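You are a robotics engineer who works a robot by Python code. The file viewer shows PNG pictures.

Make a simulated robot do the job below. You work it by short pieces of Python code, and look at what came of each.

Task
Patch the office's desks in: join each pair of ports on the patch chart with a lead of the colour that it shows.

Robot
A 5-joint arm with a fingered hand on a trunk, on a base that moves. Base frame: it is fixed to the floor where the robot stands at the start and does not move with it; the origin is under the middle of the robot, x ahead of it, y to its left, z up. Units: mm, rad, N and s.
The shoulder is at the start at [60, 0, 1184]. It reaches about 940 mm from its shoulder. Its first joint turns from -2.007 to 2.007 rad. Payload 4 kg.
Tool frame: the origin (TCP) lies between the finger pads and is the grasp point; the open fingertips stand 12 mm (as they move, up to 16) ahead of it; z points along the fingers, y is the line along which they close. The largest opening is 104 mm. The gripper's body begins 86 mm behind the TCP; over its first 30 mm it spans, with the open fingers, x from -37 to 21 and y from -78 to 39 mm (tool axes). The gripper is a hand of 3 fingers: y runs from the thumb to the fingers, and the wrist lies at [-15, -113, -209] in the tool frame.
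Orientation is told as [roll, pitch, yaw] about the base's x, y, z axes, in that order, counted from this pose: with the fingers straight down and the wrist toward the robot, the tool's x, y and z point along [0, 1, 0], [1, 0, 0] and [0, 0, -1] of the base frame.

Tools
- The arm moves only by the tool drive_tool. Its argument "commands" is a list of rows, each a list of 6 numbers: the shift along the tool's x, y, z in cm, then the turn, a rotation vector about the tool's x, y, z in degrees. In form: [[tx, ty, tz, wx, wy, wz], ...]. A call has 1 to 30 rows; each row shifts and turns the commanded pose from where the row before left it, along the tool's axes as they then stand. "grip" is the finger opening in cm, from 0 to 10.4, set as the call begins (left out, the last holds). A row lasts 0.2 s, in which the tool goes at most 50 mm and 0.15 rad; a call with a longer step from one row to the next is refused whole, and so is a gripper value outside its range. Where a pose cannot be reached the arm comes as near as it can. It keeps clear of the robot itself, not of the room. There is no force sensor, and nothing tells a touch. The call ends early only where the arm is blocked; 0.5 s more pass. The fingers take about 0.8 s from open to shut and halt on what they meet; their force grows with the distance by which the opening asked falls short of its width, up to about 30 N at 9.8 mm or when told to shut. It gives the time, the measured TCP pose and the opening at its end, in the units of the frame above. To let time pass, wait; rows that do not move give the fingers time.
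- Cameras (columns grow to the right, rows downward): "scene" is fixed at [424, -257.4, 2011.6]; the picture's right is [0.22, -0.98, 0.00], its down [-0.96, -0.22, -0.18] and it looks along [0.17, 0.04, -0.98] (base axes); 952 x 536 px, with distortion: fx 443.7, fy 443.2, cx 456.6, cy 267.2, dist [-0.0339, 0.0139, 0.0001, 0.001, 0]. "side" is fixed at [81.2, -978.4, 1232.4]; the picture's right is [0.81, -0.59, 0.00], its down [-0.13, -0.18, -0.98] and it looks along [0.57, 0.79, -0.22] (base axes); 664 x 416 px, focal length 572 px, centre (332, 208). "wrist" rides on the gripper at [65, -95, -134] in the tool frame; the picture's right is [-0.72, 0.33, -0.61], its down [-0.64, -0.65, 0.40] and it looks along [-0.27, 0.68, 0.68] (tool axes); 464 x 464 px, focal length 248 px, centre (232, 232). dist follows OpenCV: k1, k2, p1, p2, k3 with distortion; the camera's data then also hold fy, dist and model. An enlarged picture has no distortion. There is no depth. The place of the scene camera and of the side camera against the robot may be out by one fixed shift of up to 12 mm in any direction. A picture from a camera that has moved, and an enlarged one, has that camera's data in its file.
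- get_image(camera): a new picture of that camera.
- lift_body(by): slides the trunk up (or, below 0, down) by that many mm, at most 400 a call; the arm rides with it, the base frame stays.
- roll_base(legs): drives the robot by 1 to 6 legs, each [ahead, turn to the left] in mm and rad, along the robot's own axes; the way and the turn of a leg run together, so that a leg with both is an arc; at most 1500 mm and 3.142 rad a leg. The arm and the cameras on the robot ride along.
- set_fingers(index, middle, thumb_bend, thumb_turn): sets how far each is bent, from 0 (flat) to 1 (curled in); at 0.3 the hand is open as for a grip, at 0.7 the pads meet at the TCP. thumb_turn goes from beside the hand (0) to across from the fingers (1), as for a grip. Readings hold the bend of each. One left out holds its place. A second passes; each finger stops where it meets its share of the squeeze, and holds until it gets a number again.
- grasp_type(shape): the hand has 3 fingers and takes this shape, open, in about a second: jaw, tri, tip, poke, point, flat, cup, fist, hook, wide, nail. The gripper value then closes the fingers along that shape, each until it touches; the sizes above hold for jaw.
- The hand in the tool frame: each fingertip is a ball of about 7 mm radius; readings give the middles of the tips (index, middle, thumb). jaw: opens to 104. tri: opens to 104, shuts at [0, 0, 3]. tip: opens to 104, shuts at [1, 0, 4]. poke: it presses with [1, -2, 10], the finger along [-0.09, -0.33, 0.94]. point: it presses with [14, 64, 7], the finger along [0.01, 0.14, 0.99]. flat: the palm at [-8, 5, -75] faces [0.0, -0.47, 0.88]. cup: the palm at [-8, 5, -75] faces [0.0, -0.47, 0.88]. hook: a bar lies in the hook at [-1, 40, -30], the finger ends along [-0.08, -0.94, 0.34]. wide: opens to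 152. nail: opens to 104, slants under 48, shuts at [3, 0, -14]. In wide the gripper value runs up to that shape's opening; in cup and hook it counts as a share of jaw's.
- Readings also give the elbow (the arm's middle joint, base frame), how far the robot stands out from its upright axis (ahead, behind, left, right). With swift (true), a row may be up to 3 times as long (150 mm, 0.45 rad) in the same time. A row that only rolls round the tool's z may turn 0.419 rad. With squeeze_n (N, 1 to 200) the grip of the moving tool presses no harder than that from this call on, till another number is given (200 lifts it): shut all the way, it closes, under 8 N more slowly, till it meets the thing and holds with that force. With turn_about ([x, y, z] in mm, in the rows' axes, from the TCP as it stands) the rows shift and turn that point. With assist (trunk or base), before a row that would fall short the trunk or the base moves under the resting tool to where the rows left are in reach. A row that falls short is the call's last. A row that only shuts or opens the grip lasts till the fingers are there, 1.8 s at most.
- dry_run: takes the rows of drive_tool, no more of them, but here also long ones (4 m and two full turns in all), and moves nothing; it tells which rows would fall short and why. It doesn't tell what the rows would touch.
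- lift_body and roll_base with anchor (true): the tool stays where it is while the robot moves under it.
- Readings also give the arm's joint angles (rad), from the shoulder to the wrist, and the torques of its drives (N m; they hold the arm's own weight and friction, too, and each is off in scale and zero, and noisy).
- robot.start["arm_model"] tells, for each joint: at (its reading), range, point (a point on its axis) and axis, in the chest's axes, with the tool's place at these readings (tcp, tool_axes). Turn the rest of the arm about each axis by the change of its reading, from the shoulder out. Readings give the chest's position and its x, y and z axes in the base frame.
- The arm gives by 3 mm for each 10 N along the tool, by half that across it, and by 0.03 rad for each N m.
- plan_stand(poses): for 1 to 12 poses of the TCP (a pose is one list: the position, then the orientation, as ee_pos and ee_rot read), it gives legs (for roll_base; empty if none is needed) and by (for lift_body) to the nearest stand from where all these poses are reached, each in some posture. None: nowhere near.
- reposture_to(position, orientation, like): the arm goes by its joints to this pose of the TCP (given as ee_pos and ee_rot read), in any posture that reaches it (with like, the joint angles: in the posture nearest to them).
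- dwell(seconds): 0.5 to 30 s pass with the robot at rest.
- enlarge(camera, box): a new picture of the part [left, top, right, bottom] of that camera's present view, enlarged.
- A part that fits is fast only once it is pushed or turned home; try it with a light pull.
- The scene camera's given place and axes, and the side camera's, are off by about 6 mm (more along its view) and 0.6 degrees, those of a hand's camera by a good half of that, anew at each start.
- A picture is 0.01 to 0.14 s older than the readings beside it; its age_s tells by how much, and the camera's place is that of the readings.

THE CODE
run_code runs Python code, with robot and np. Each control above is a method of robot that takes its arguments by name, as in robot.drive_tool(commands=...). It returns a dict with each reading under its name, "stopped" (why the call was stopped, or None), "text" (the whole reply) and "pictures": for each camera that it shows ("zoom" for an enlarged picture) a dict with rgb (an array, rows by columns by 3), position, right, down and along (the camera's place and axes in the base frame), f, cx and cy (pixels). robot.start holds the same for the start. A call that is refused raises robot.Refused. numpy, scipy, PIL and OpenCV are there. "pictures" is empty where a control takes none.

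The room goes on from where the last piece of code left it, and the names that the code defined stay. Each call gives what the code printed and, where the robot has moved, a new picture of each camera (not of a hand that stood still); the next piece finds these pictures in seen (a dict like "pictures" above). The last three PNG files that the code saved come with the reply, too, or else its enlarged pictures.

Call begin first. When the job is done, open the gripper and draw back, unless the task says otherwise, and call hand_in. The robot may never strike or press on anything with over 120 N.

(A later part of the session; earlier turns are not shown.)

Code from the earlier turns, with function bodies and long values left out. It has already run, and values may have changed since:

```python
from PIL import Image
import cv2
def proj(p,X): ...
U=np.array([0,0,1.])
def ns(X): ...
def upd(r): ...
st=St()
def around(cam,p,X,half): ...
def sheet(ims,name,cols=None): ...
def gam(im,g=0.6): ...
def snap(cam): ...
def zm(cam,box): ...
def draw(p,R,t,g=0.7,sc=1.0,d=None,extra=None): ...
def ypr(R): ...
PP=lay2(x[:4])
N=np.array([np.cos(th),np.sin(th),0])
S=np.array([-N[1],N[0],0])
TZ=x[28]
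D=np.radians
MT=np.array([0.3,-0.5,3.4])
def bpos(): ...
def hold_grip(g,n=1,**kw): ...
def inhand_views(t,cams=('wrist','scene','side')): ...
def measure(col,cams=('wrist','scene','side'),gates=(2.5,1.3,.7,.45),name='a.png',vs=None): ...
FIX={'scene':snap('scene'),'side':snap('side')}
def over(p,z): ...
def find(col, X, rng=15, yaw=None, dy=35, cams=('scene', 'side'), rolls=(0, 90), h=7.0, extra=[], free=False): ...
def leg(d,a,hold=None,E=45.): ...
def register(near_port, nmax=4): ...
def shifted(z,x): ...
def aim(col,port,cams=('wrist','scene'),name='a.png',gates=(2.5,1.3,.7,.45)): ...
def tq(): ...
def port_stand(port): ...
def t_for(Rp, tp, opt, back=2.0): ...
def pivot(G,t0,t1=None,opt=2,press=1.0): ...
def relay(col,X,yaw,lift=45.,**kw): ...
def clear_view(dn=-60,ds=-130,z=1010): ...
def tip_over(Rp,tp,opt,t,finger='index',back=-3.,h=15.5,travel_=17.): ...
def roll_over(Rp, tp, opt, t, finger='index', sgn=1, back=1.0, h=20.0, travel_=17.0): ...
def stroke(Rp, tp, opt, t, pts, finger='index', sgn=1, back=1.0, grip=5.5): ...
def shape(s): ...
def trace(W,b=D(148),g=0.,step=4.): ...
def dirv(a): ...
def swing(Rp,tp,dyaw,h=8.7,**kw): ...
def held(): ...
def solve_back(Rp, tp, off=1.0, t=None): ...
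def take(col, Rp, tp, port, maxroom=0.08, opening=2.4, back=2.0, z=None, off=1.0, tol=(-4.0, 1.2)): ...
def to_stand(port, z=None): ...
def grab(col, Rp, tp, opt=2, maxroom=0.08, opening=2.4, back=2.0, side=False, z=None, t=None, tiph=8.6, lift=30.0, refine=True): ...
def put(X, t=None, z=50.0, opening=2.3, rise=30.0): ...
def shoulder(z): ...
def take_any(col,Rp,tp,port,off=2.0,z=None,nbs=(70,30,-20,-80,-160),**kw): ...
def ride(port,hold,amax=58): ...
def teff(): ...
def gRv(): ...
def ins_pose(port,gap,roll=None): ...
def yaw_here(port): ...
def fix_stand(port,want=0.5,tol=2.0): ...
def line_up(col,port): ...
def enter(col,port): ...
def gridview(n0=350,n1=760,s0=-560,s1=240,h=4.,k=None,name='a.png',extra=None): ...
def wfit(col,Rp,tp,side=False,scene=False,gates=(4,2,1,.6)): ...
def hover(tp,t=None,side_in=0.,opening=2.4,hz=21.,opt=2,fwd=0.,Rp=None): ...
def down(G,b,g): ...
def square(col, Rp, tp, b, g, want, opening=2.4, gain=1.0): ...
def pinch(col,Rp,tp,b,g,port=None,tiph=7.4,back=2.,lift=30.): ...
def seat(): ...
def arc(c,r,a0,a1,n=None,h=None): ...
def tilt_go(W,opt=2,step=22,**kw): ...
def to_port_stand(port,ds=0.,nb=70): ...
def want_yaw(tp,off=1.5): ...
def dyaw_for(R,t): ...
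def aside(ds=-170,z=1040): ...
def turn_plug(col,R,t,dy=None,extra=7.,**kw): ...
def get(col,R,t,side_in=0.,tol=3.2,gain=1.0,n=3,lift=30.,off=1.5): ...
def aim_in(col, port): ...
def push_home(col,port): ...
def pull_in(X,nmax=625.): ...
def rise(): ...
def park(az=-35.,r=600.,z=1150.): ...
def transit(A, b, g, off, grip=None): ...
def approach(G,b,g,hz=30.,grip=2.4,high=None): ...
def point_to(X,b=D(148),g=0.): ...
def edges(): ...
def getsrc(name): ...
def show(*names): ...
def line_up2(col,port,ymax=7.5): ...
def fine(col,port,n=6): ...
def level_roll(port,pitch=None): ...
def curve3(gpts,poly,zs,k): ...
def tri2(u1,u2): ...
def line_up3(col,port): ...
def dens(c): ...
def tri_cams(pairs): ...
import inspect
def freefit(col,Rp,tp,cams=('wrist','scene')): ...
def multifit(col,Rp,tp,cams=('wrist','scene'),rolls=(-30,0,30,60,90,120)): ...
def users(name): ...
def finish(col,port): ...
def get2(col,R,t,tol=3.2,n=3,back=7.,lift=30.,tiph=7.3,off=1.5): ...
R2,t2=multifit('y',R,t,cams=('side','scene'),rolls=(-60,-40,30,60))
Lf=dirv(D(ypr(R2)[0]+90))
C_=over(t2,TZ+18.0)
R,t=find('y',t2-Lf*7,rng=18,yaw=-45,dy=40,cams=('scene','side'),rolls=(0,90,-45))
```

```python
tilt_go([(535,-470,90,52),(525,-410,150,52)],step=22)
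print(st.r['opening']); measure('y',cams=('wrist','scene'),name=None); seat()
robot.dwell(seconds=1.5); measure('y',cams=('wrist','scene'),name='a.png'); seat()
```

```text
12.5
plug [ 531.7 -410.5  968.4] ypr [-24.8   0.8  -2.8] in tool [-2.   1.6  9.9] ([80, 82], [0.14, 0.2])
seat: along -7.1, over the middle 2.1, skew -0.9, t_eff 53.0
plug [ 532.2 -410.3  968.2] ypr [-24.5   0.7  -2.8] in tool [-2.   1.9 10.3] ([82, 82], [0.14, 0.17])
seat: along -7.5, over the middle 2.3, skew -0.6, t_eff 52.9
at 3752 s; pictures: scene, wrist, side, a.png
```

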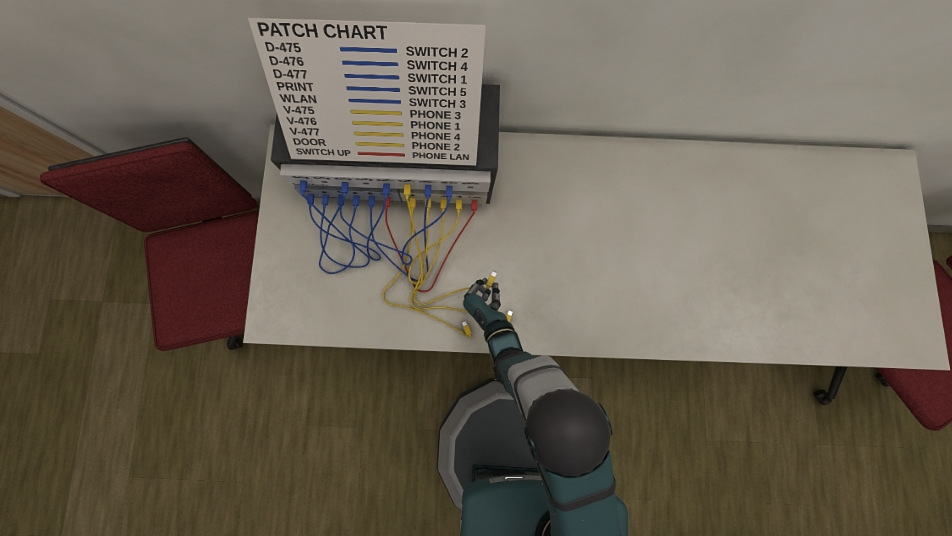

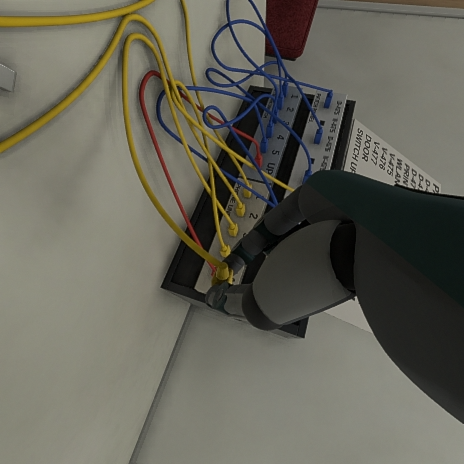

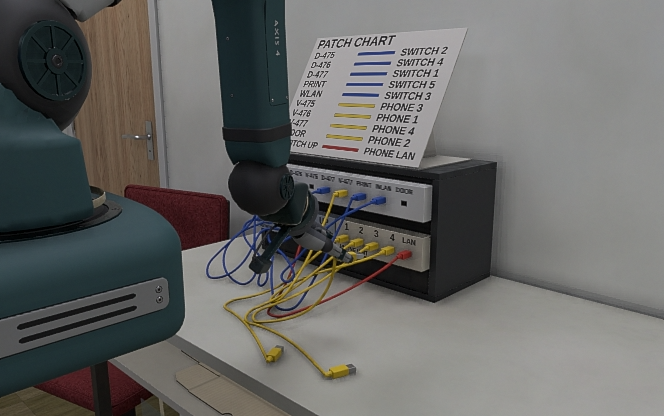

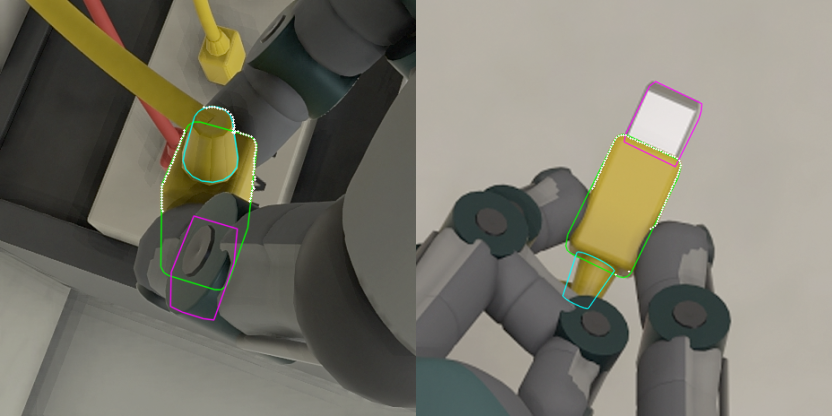

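```python
tilt_go([(505,-300,205,52),(475,-190,200,52),(470,-90,130,52),(474,-25,45,52)],step=30)
print(held(),st.r['opening']); measure('y',cams=('wrist','scene'),name=None); seat()
tilt_go([(474,-12,12,52)],step=10)
print(held(),st.r['opening']); measure('y',cams=('wrist','scene'),name='a.png'); seat()
o=gridview(350,760,-450,150,name='b.png')
```

```text
True 11.3
plug [483.4 -21.5 862.6] ypr [ 9.1  1.6 -3.4] in tool [-2.7  2.   9.9] ([51, 103], [0.18, 0.11])
seat: along -6.7, over the middle 1.8, skew 0.7, t_eff 53.3
True 10.6
plug [479.6  -8.1 830.7] ypr [ 9.8  0.5 -5.9] in tool [-2.3  1.7  9.2] ([61, 113], [0.19, 0.13])
seat: along -6.2, over the middle 1.3, skew 0.4, t_eff 52.7
at 3757 s; pictures: scene, wrist, side, a.png, b.png
```

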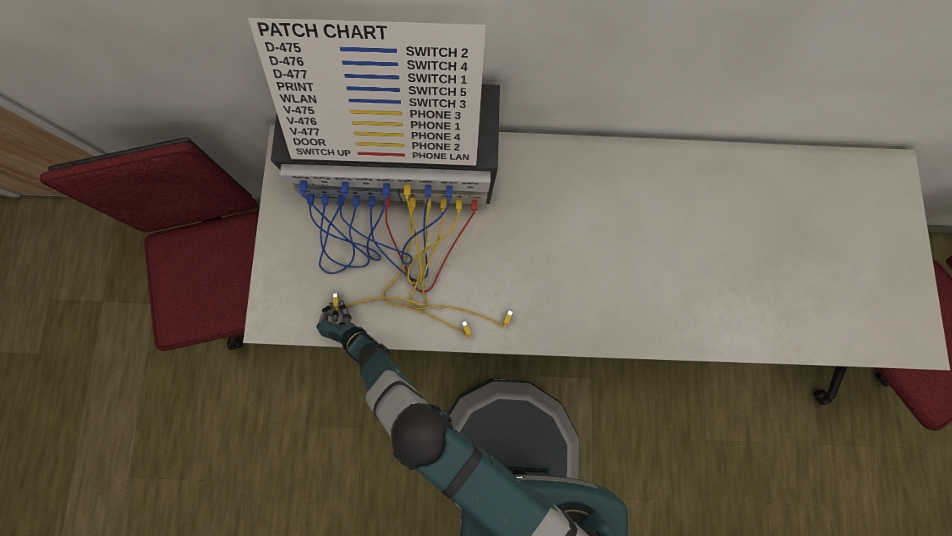

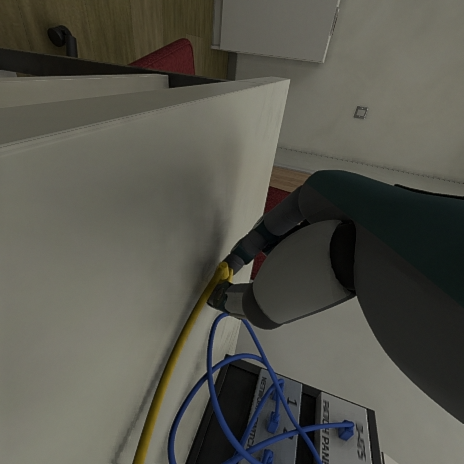

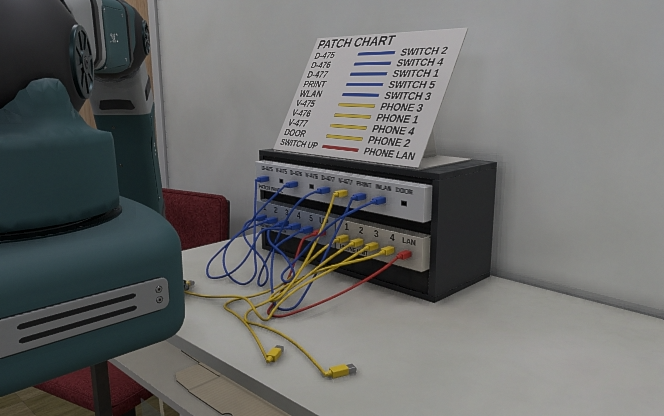

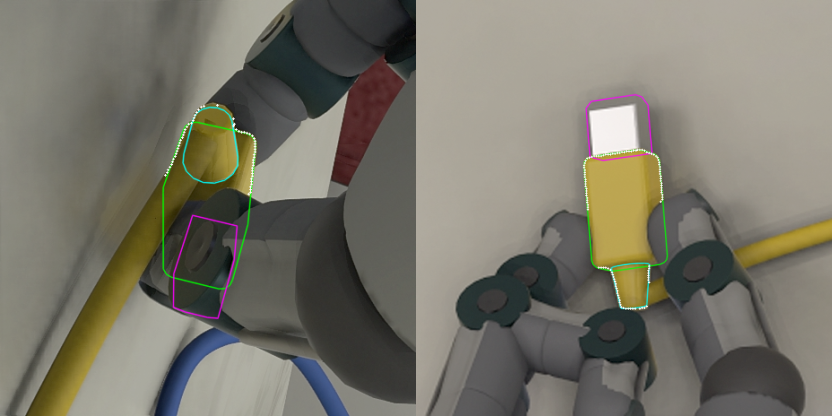

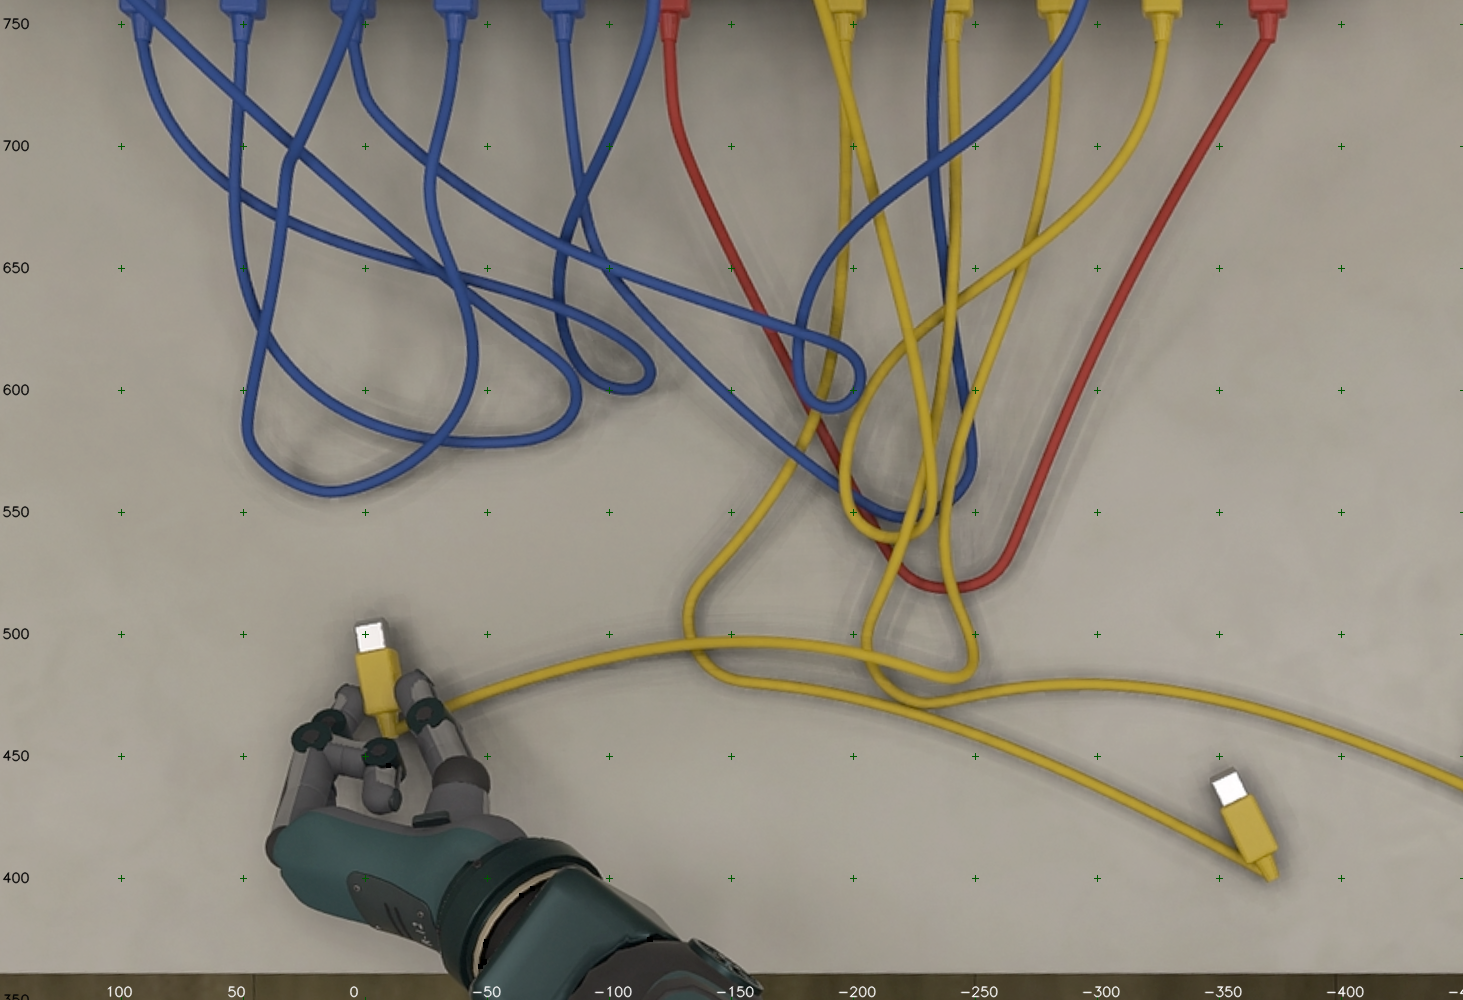

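```python
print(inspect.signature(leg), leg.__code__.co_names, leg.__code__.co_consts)
tilt_go([(462,-15,28,52)],step=10)
for i in range(2):
    n0,s0,h0=bpos(); d=(72-n0)/(2-i)
    leg(d,0.0,None); print(np.round(bpos(),3), ns(st.p+st.R@MT))
    tilt_go([(462,-15,28,52)],step=16)
print(held(),st.r['opening']); measure('y',cams=('wrist','scene'),name='a.png'); seat(); print(yaw_here('V475'))
```

```text
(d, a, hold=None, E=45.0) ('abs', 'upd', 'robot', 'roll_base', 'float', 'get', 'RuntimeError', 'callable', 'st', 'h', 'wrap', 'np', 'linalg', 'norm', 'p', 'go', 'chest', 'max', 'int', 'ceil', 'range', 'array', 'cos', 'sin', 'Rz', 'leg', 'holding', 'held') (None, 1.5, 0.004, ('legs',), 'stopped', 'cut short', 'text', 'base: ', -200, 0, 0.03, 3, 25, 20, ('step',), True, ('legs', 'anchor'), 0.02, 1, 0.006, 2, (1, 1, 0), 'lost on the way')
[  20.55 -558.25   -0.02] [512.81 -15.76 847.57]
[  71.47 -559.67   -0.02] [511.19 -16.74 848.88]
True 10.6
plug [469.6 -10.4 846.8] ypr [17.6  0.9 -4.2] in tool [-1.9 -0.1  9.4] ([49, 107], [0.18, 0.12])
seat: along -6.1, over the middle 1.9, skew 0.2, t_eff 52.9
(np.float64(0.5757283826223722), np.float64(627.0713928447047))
at 3763 s; pictures: scene, wrist, side, a.png
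```

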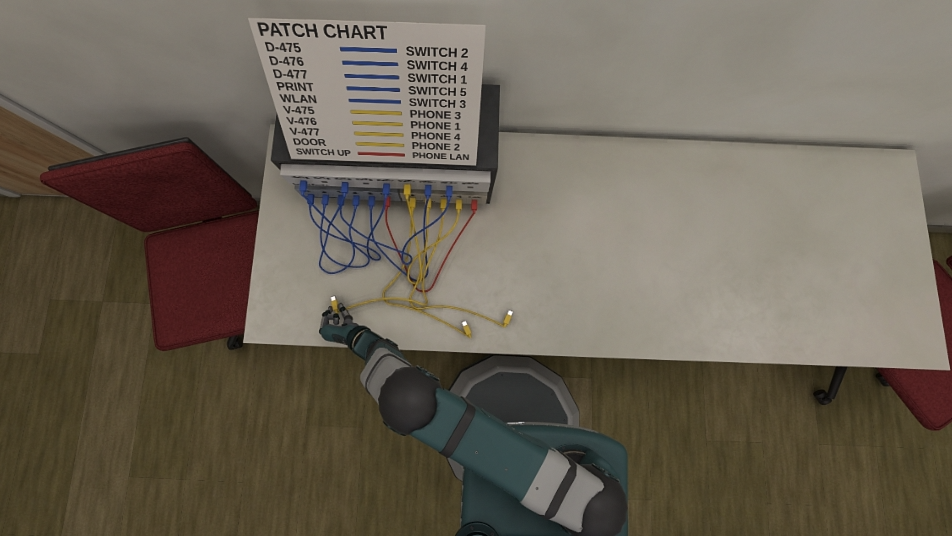

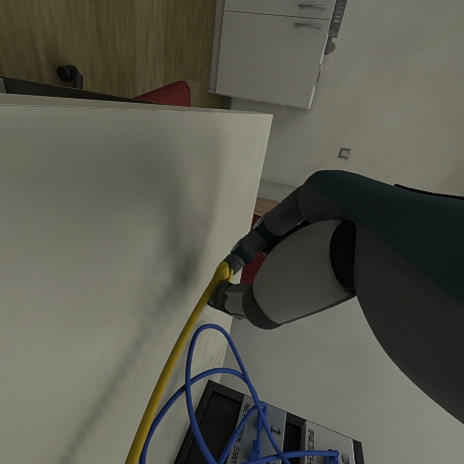

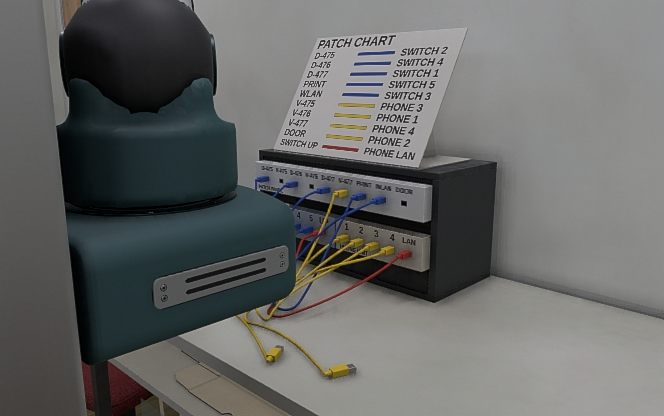

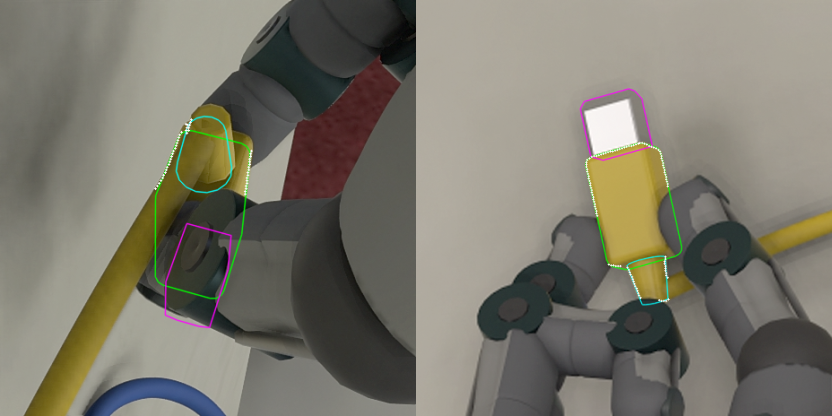

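```python
shoulder(PP['V475'][2]+165); print(ns(st.p+st.R@MT),held())
tilt_go([(480,-12,120,52),(540,-5,200,52),(620,-3,210,52)],step=24)
print(held(),st.r['opening']); measure('y',cams=('wrist','scene'),name='a.png',gates=(4,2.5,1.3,.7,.45)); seat()
Image.fromarray(snap('wrist')['rgb']).resize((928,928)).save('b.png')
```

```text
[463.85 -12.52 848.77] True
True 10.6
plug [ 627.7   -1.7 1025.7] ypr [ 7.3  1.1 -4.8] in tool [-2.2  1.4 10.1] ([46, 112], [0.25, 0.12])
seat: along -6.9, over the middle 1.9, skew 0.1, t_eff 52.9
at 3768 s; pictures: scene, wrist, side, a.png, b.png
```

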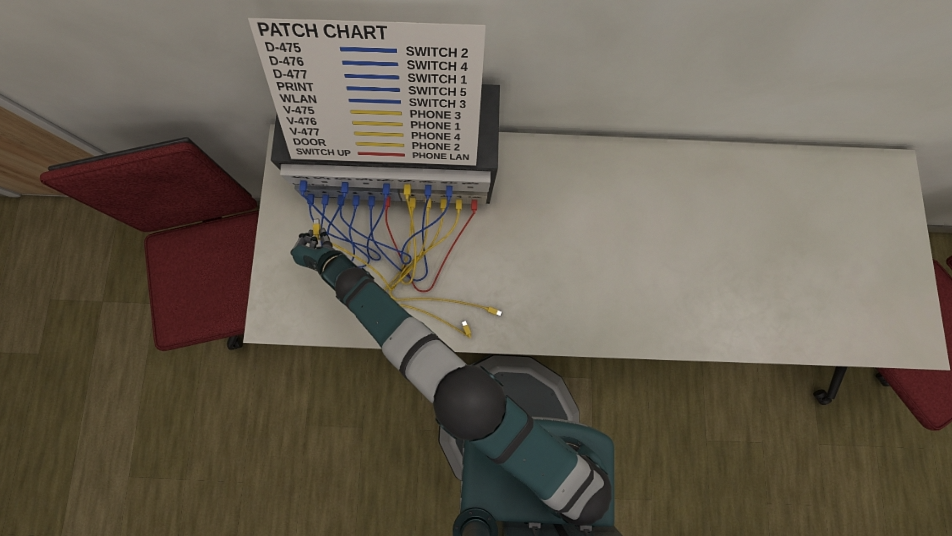

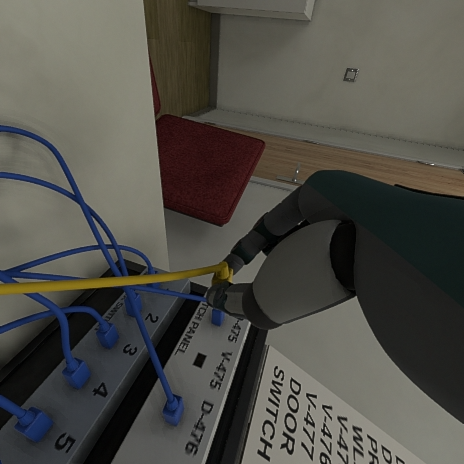

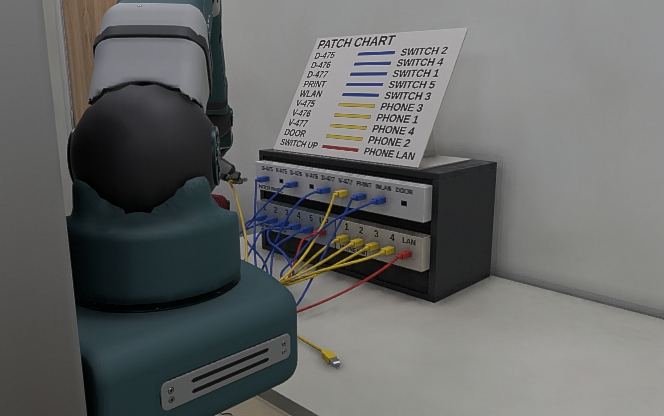

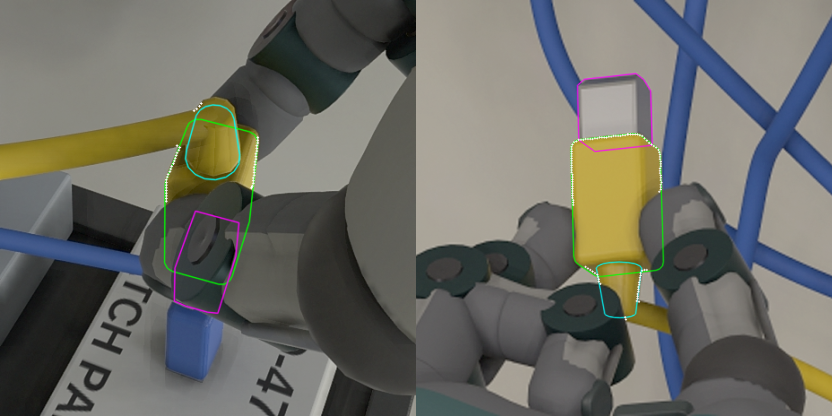

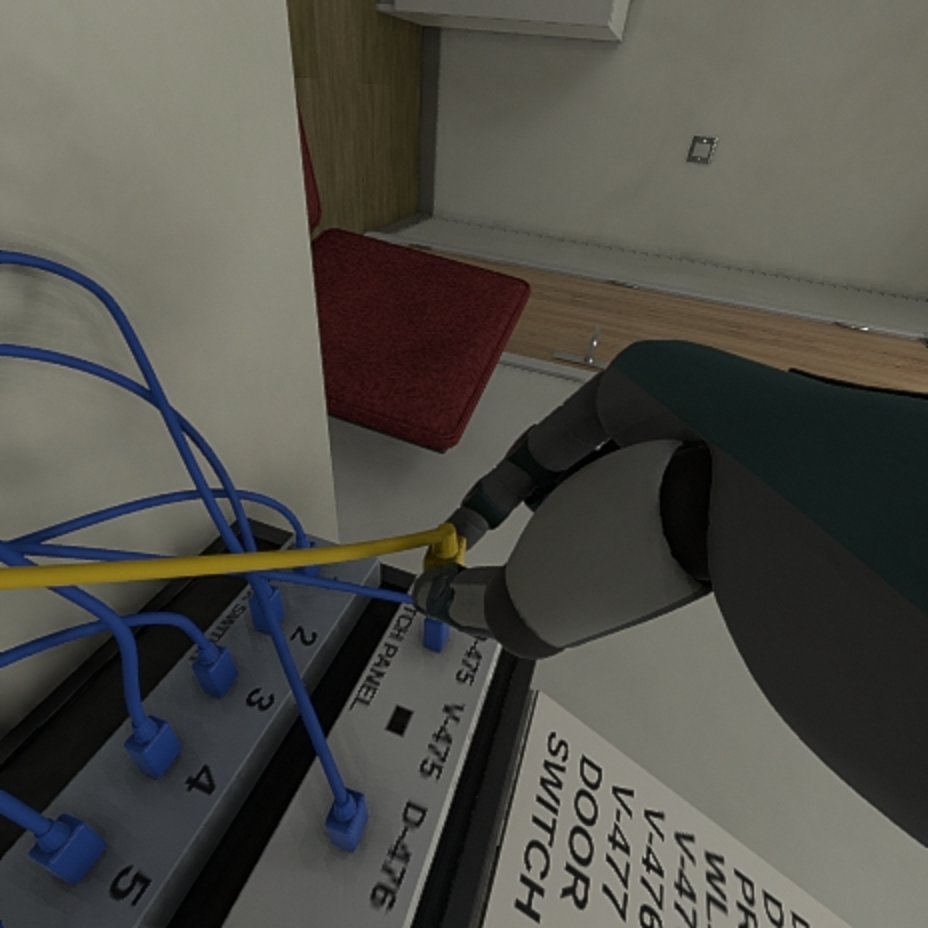

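```python
o=gridview(400,760,-480,100,name='a.png')
a=zm('side',(225,160,425,340)); Image.fromarray(a['rgb']).resize((1328,832),Image.LANCZOS).save('b.png')
```

```text
at 3768 s; pictures: a.png, b.png
```

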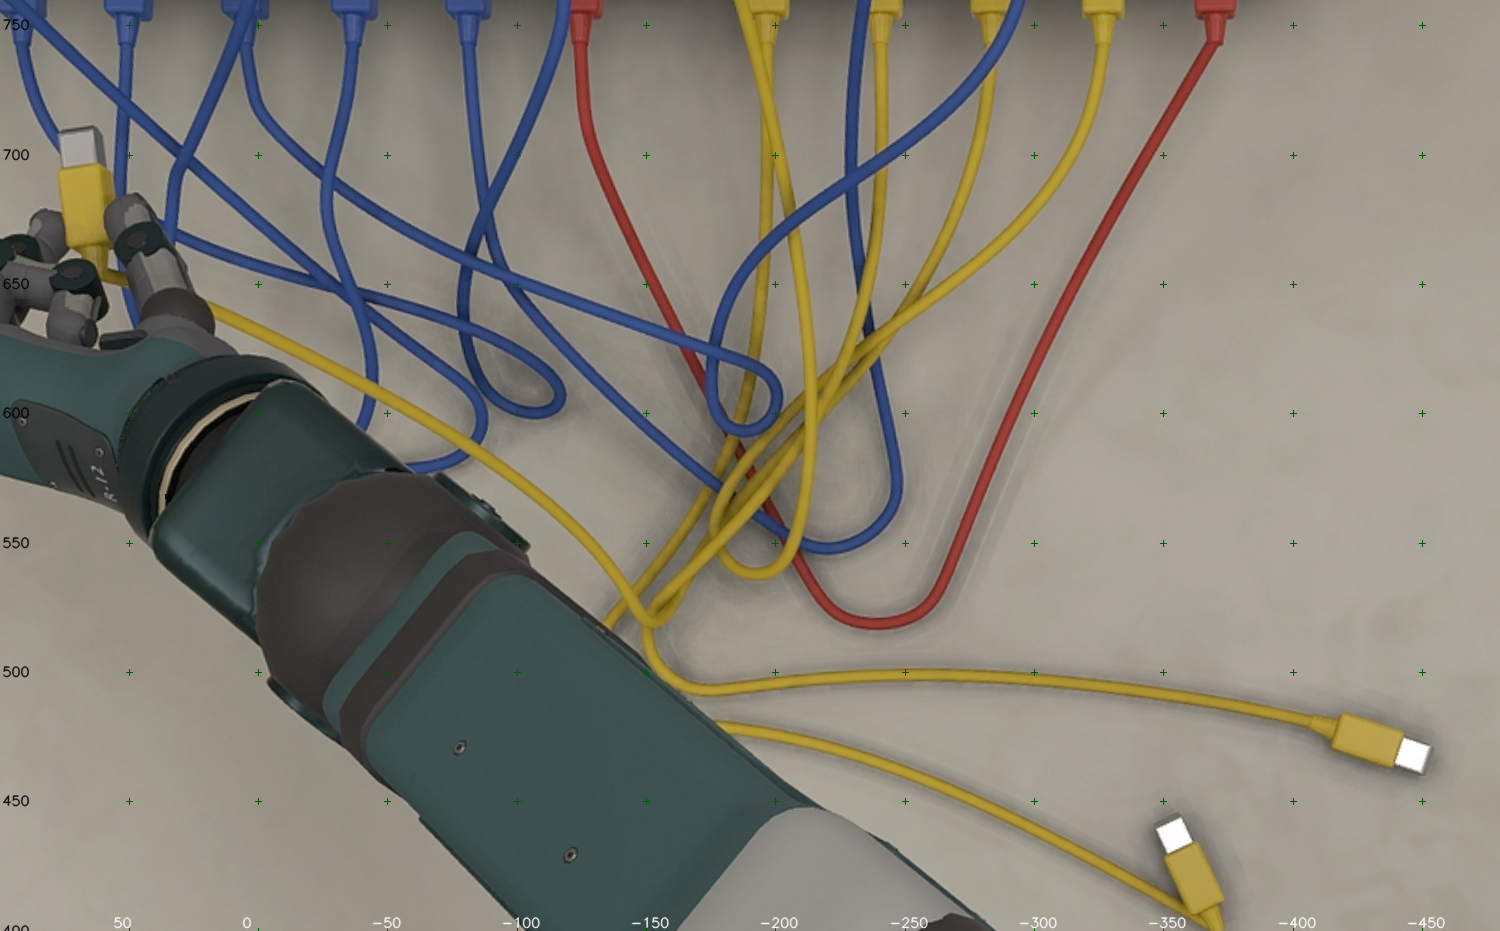

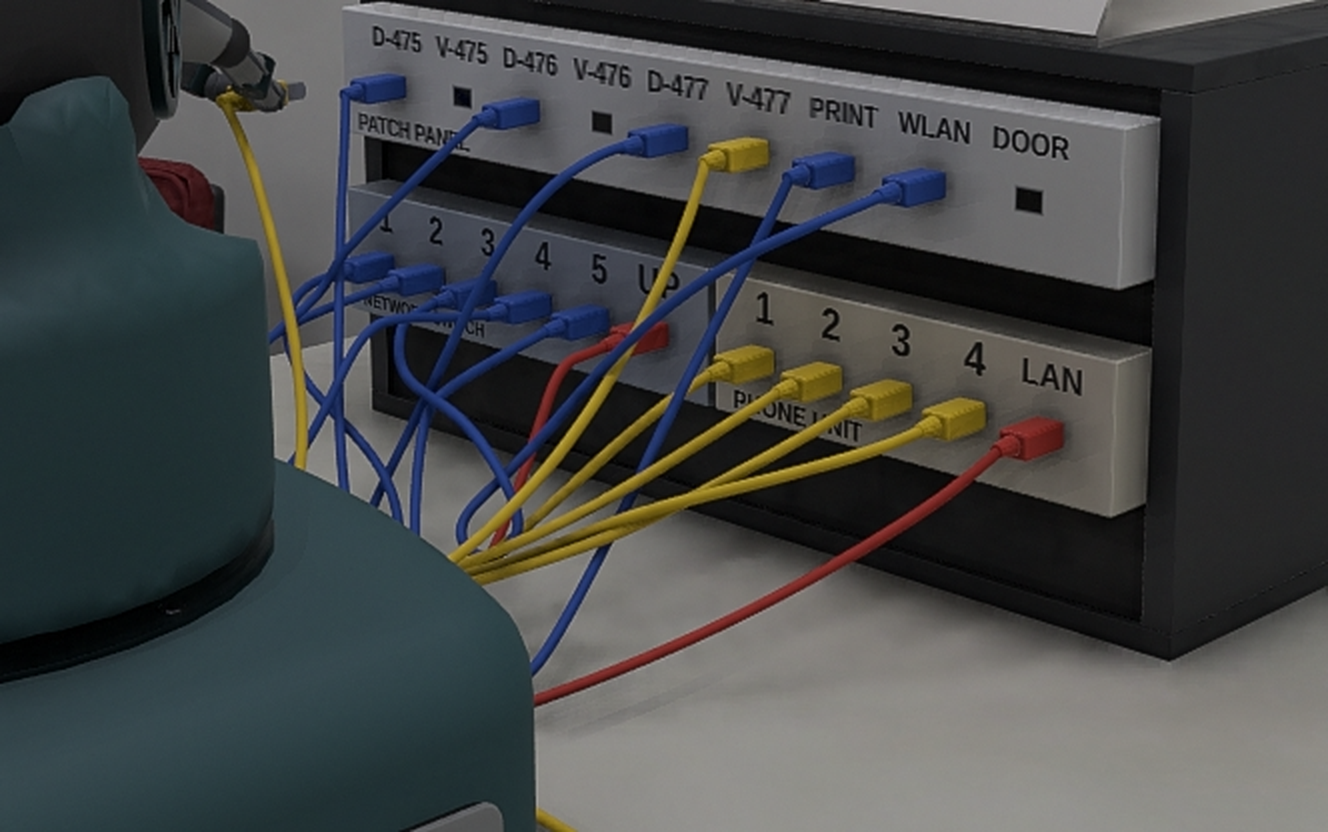

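```python
tilt_go([(665,-3,205,52)],step=14)
print(held(),st.r['opening']); measure('y',cams=('wrist','scene'),name=None); seat()
line_up3('y','V475')
```

```text
True 10.6
plug [ 672.     0.1 1022.1] ypr [ 4.7  0.6 -4.5] in tool [-2.6  2.3  9.8] ([58, 103], [0.28, 0.1])
seat: along -6.9, over the middle 1.4, skew -0.1, t_eff 52.7
tip [-11.2   -2.14   0.22] ypr [-2.2  0.8 -0. ] reg 0 ([74, 86], [0.09, 0.17])
tip [-11.17  -2.43   0.13] ypr [-2.6  0.8 -0.1] reg 0 ([74, 87], [0.09, 0.2])
tip [-4.83 -2.    1.07] ypr [-4.2  0.3 -0.6] reg 0 ([74, 79], [0.14, 0.22])
tip [-4.31  1.55 -0.98] ypr [ 0.   0.6 -0.2] reg 0 ([46, 104], [0.32, 0.12])
tip [-4.28  0.41 -0.17] ypr [-0.   0.5 -0. ] reg 0 ([40, 104], [0.14, 0.1])
tip [-1.79  1.17  0.15] ypr [ 1.3 -0.  -2.4] reg 0 ([49, 107], [0.26, 0.1])
tip [-2.1  -0.08  1.14] ypr [ 1.  -0.7 -2.6] reg 0 ([56, 102], [0.24, 0.11])
tip [-2.03 -0.13  1.05] ypr [ 1.1 -0.6 -2.6] reg 0 ([55, 104], [0.27, 0.11])
Traceback (most recent call last):
  File "code311", line 3, in <module>
    line_up3('y','V475')
    ~~~~~~~~^^^^^^^^^^^^
  File "code197", line 8, in fine
    else: sheet(st.ims,'a.png'); raise RuntimeError('not lined up')
                                 ^^^^^^^^^^^^^^^^^^^^^^^^^^^^^^^^^^
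RuntimeError: not lined up
at 3779 s; pictures: scene, wrist, side, a.png
```

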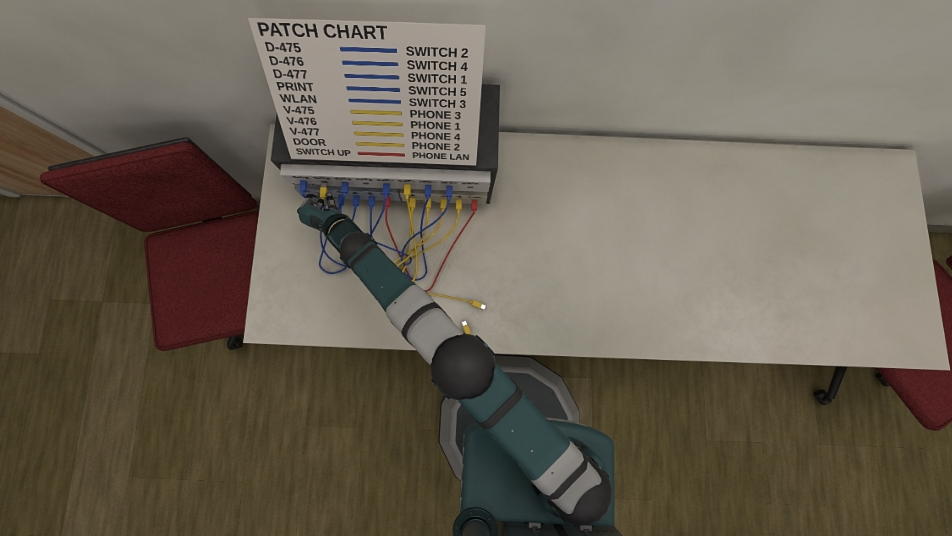

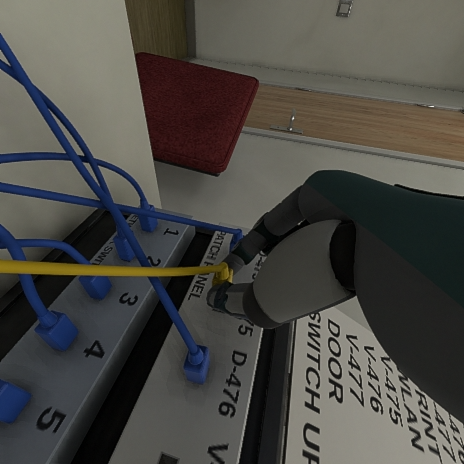

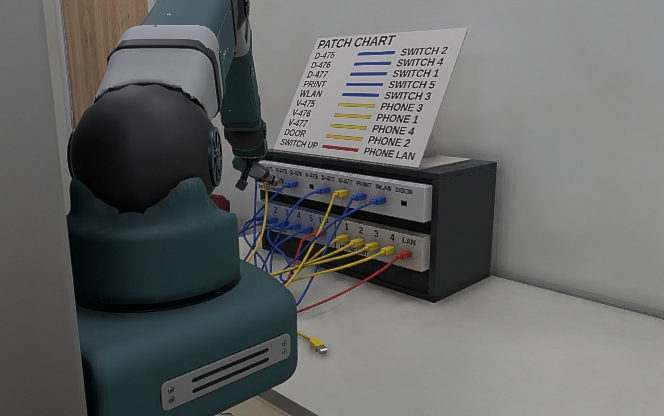

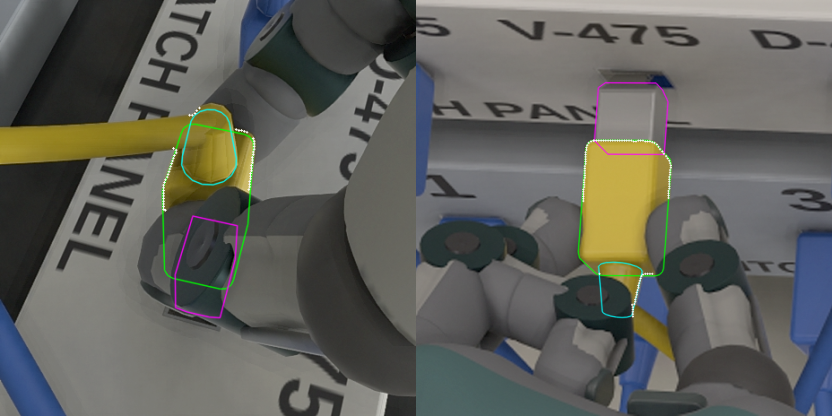

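```python
z=around('side',FIX['side'],PP['V475']-N*10,22); Rq,tq_=st.plug
im=draw(z,Rq,tq_)
box=np.array([PP['V475']+S*a_*6.3+U*b_*4.6 for a_,b_ in ((1,1),(1,-1),(-1,-1),(-1,1))])
im=np.ascontiguousarray(im); cv2.polylines(im,[np.round(proj(z,box)).astype(np.int32)],True,(255,0,0),1)
Image.fromarray(gam(z['rgb'],0.7)).resize((1328,832),Image.LANCZOS).save('a.png'); Image.fromarray(im).resize((1328,832),Image.LANCZOS).save('b.png')
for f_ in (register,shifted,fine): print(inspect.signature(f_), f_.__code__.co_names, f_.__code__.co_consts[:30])
```

```text
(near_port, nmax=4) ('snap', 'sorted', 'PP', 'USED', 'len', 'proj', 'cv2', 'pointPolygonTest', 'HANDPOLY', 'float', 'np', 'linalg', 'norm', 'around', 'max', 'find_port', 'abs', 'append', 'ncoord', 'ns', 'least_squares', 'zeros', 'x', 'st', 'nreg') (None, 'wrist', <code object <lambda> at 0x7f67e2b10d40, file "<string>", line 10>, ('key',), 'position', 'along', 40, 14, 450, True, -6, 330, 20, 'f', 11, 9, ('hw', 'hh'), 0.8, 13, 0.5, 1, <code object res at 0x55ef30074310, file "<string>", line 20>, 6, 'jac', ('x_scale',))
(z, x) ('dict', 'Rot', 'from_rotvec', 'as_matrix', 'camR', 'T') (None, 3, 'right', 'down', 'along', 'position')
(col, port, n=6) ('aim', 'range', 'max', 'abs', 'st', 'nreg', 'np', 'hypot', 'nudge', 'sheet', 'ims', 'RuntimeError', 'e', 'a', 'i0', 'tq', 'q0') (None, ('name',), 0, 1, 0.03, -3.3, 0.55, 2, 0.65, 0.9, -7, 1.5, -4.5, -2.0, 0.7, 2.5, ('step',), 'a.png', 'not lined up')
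at 3780 s; pictures: a.png, b.png
```

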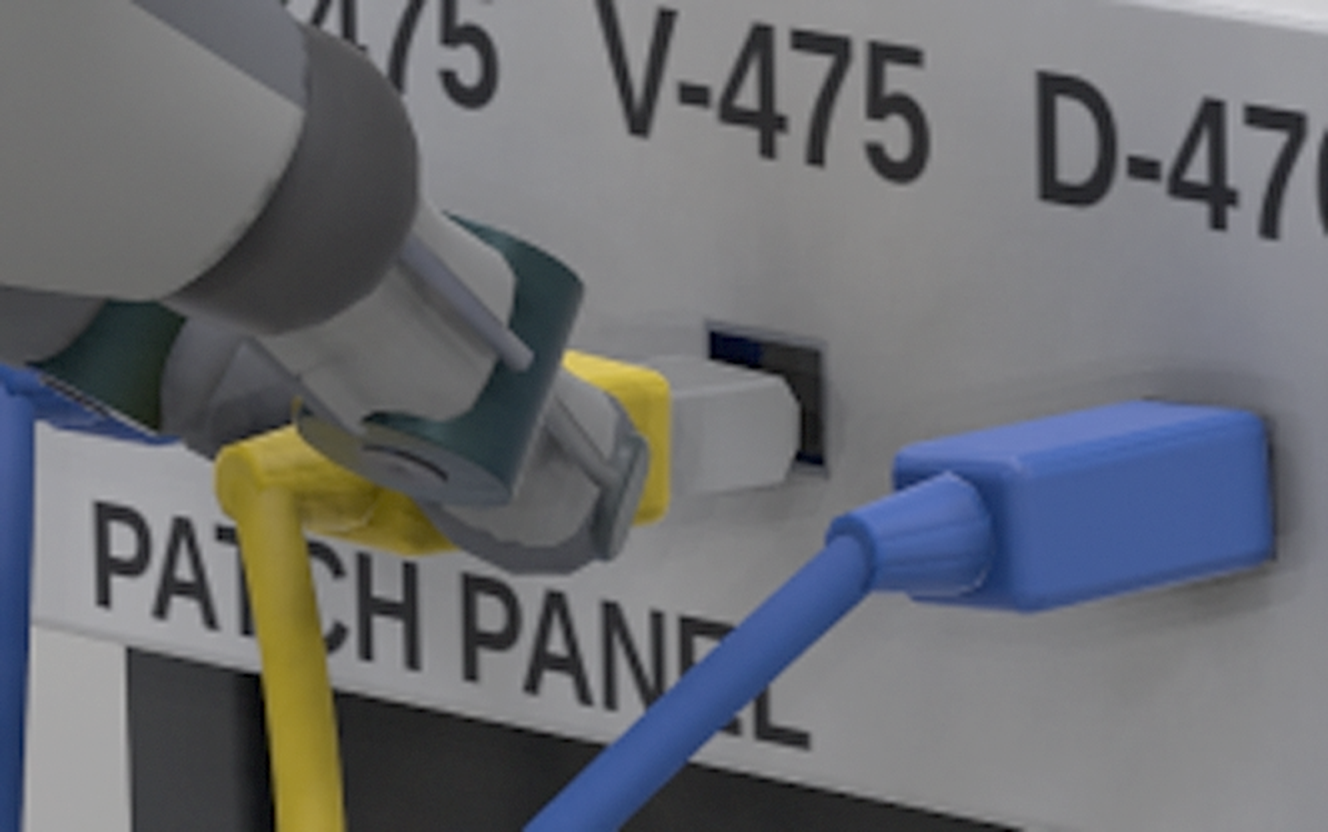

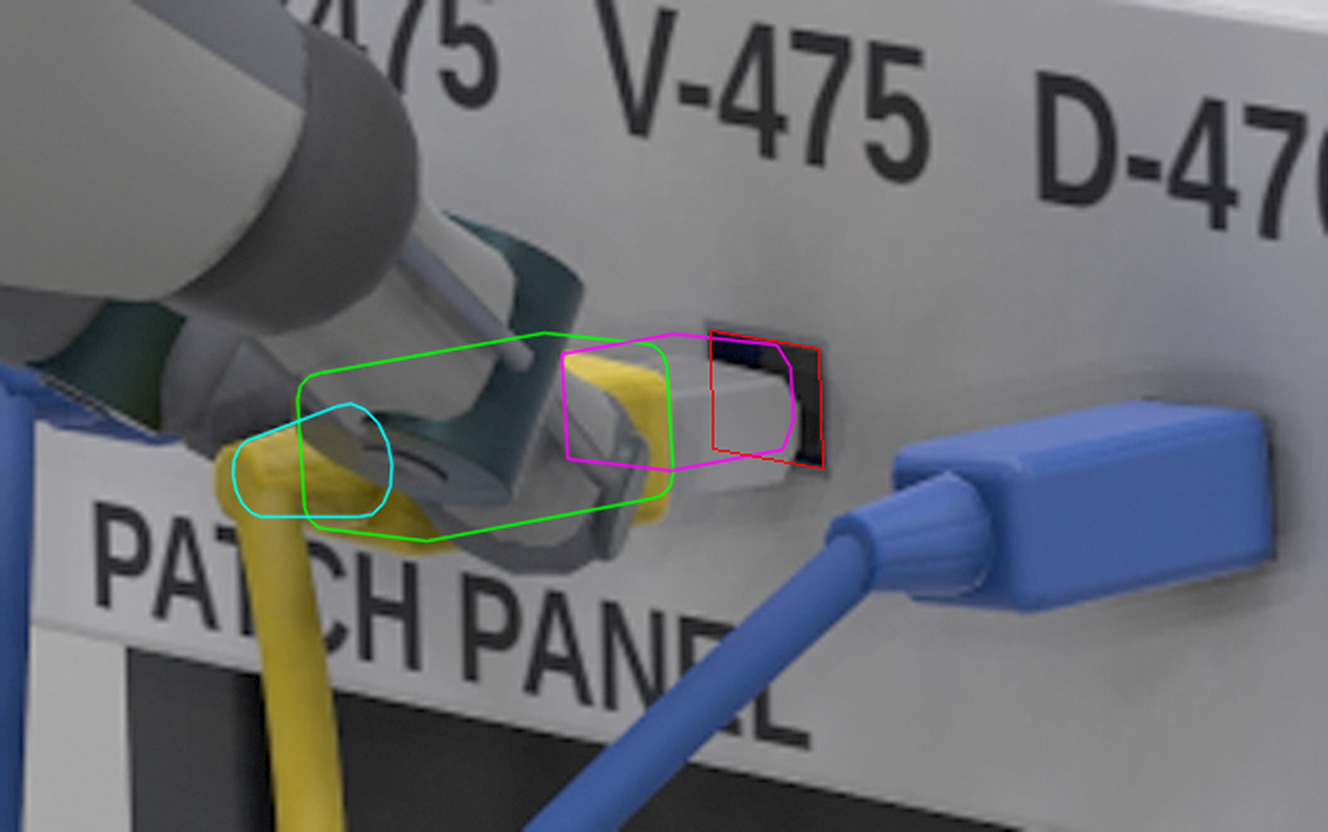

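```python
aim_w=aim
def aim_ss(col,port,cams=None,name='a.png',gates=(3,2,1.2,.7,.45)):
    tp=st.p+st.R@st.gt; vs=inhand_views(tp,('scene','side')); st.nreg=2
    R,t=measure(col,vs=vs,name=name,gates=gates,quiet=True); e=ns(t+26*R[:,0]-PP[port]); print('tip(ss)',e,'ypr',ypr(R).round(1),st.q_)
    return e,ypr(R)
e,a=aim_ss('y','V475'); e,a=aim_ss('y','V475')
```

```text
tip(ss) [-2.61 -1.72 -0.29] ypr [-2.2  0.5  1. ] ([91, 67], [0.11, 0.19])
tip(ss) [-2.57 -1.56 -0.55] ypr [-1.9  0.9  1.1] ([90, 67], [0.09, 0.23])
at 3780 s; pictures: a.png
```

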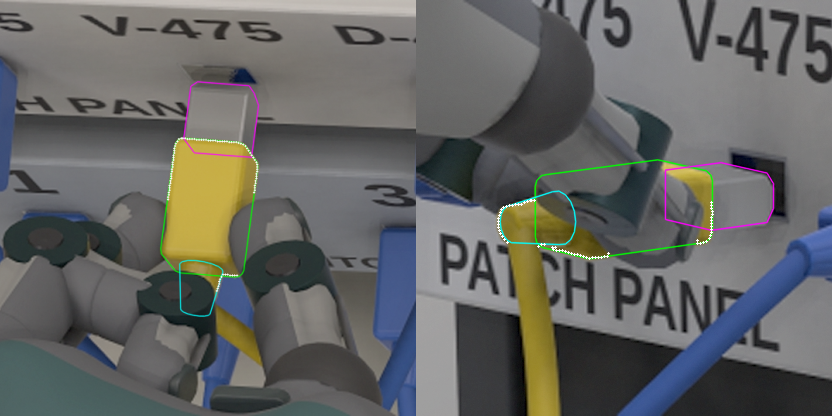

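```python
for i in range(4):
    upd(robot.dwell(seconds=0.5)); e,a=aim_ss('y','V475'); print(st.r['opening'], st.tips[[0,2]].ravel(), ns(st.p+st.R@MT-PP['V475']))
seat()
```

```text
tip(ss) [-2.72 -1.9   0.54] ypr [-2.4 -0.7  1.1] ([90, 64], [0.11, 0.18])
11.3 [  0.7  14.5   4.2  -0.1 -10.8   3.2] [-34.73  -2.68   1.96]
tip(ss) [-2.18 -0.76  0.21] ypr [-0.2  0.1 -0.1] ([101, 63], [0.12, 0.18])
10.5 [  0.7  14.5   4.2  -0.1 -10.8   3.2] [-34.73  -2.68   1.86]
tip(ss) [-2.14 -0.61  0.31] ypr [ 0.  -0.  -0.5] ([101, 62], [0.11, 0.19])
10.4 [  0.7  14.5   4.2  -0.2 -11.    3.2] [-34.73  -2.68   1.86]
tip(ss) [-2.17 -0.65  0.46] ypr [-0.  -0.2 -0.4] ([101, 63], [0.12, 0.21])
10.4 [  0.7  14.5   4.2  -0.2 -11.    3.2] [-34.73  -2.68   1.86]
seat: along -6.3, over the middle 1.5, skew -0.2, t_eff 52.3
at 3782 s; pictures: scene, wrist, side, a.png
```

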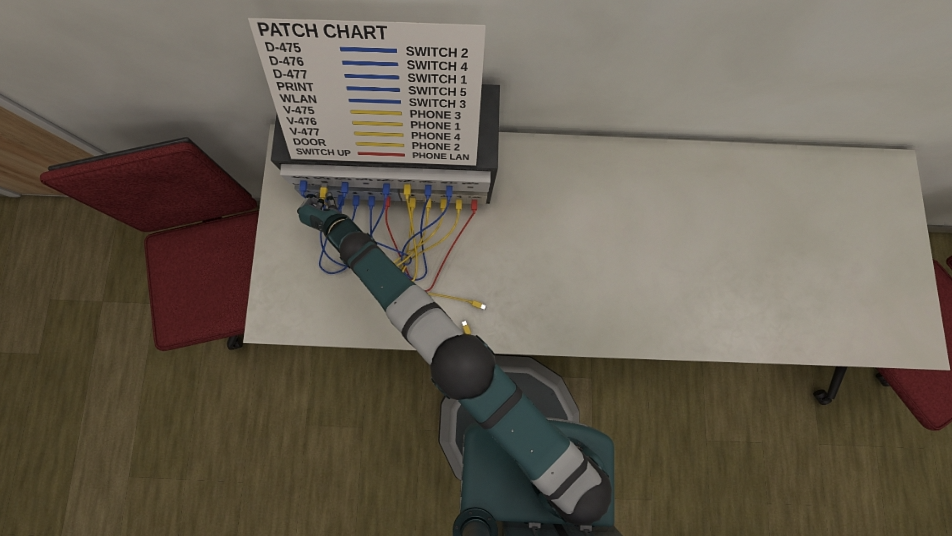

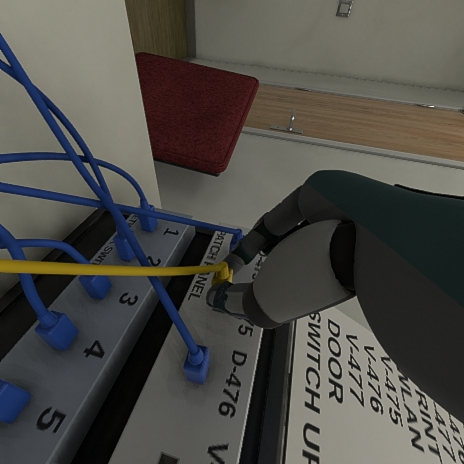

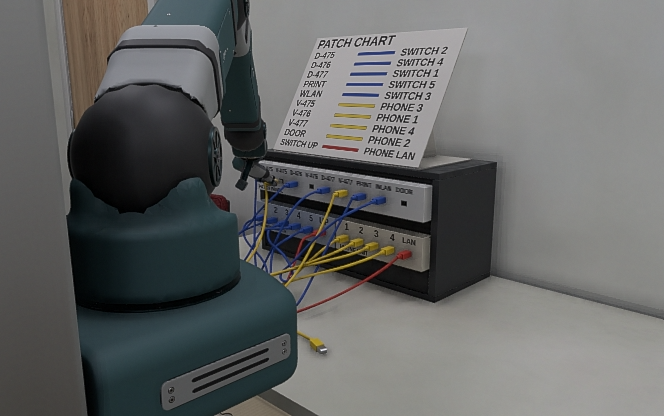

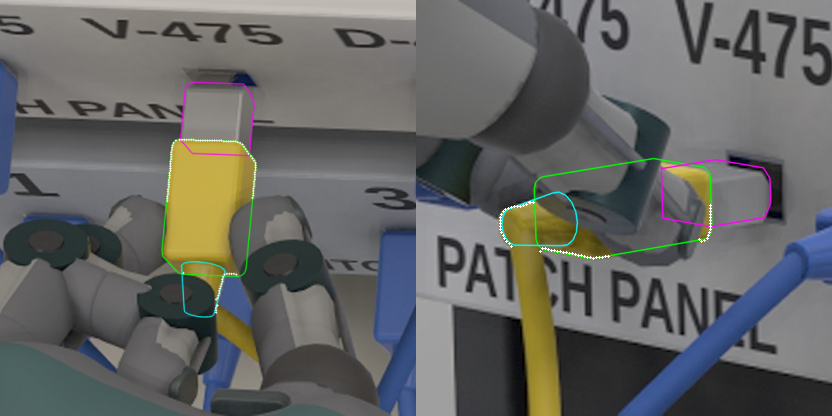

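```python
aim=aim_ss
st.e=np.array([e[0],e[1],-0.2]); st.a=a; st.i0=st.ims; st.q0=tq()[0]
enter('y','V475'); push_home('y','V475')
```

```text
tip(ss) [ 3.24 -0.42  0.72] ypr [ 0.2 -1.1 -1. ] ([104, 56], [0.13, 0.18])
 J1 1.2
tip(ss) [ 6.57 -0.1   0.25] ypr [-0.5 -1.8 -2.3] ([95, 69], [0.13, 0.19])
 J1 2.9 edge -7.0
tip(ss) [ 9.05 -0.14  0.2 ] ypr [-1.1 -0.4 -2.1] ([90, 75], [0.12, 0.19])
 J1 6.1 edge -4.3
tip(ss) [13.45 -0.13  0.36] ypr [-0.5 -0.4 -2. ] ([90, 65], [0.1, 0.19])
 J1 7.4 edge 0.1
 pull J1 -0.9 edge 0.2
V475 edge after release 0.1
at 3794 s; pictures: scene, wrist, side, a.png
```

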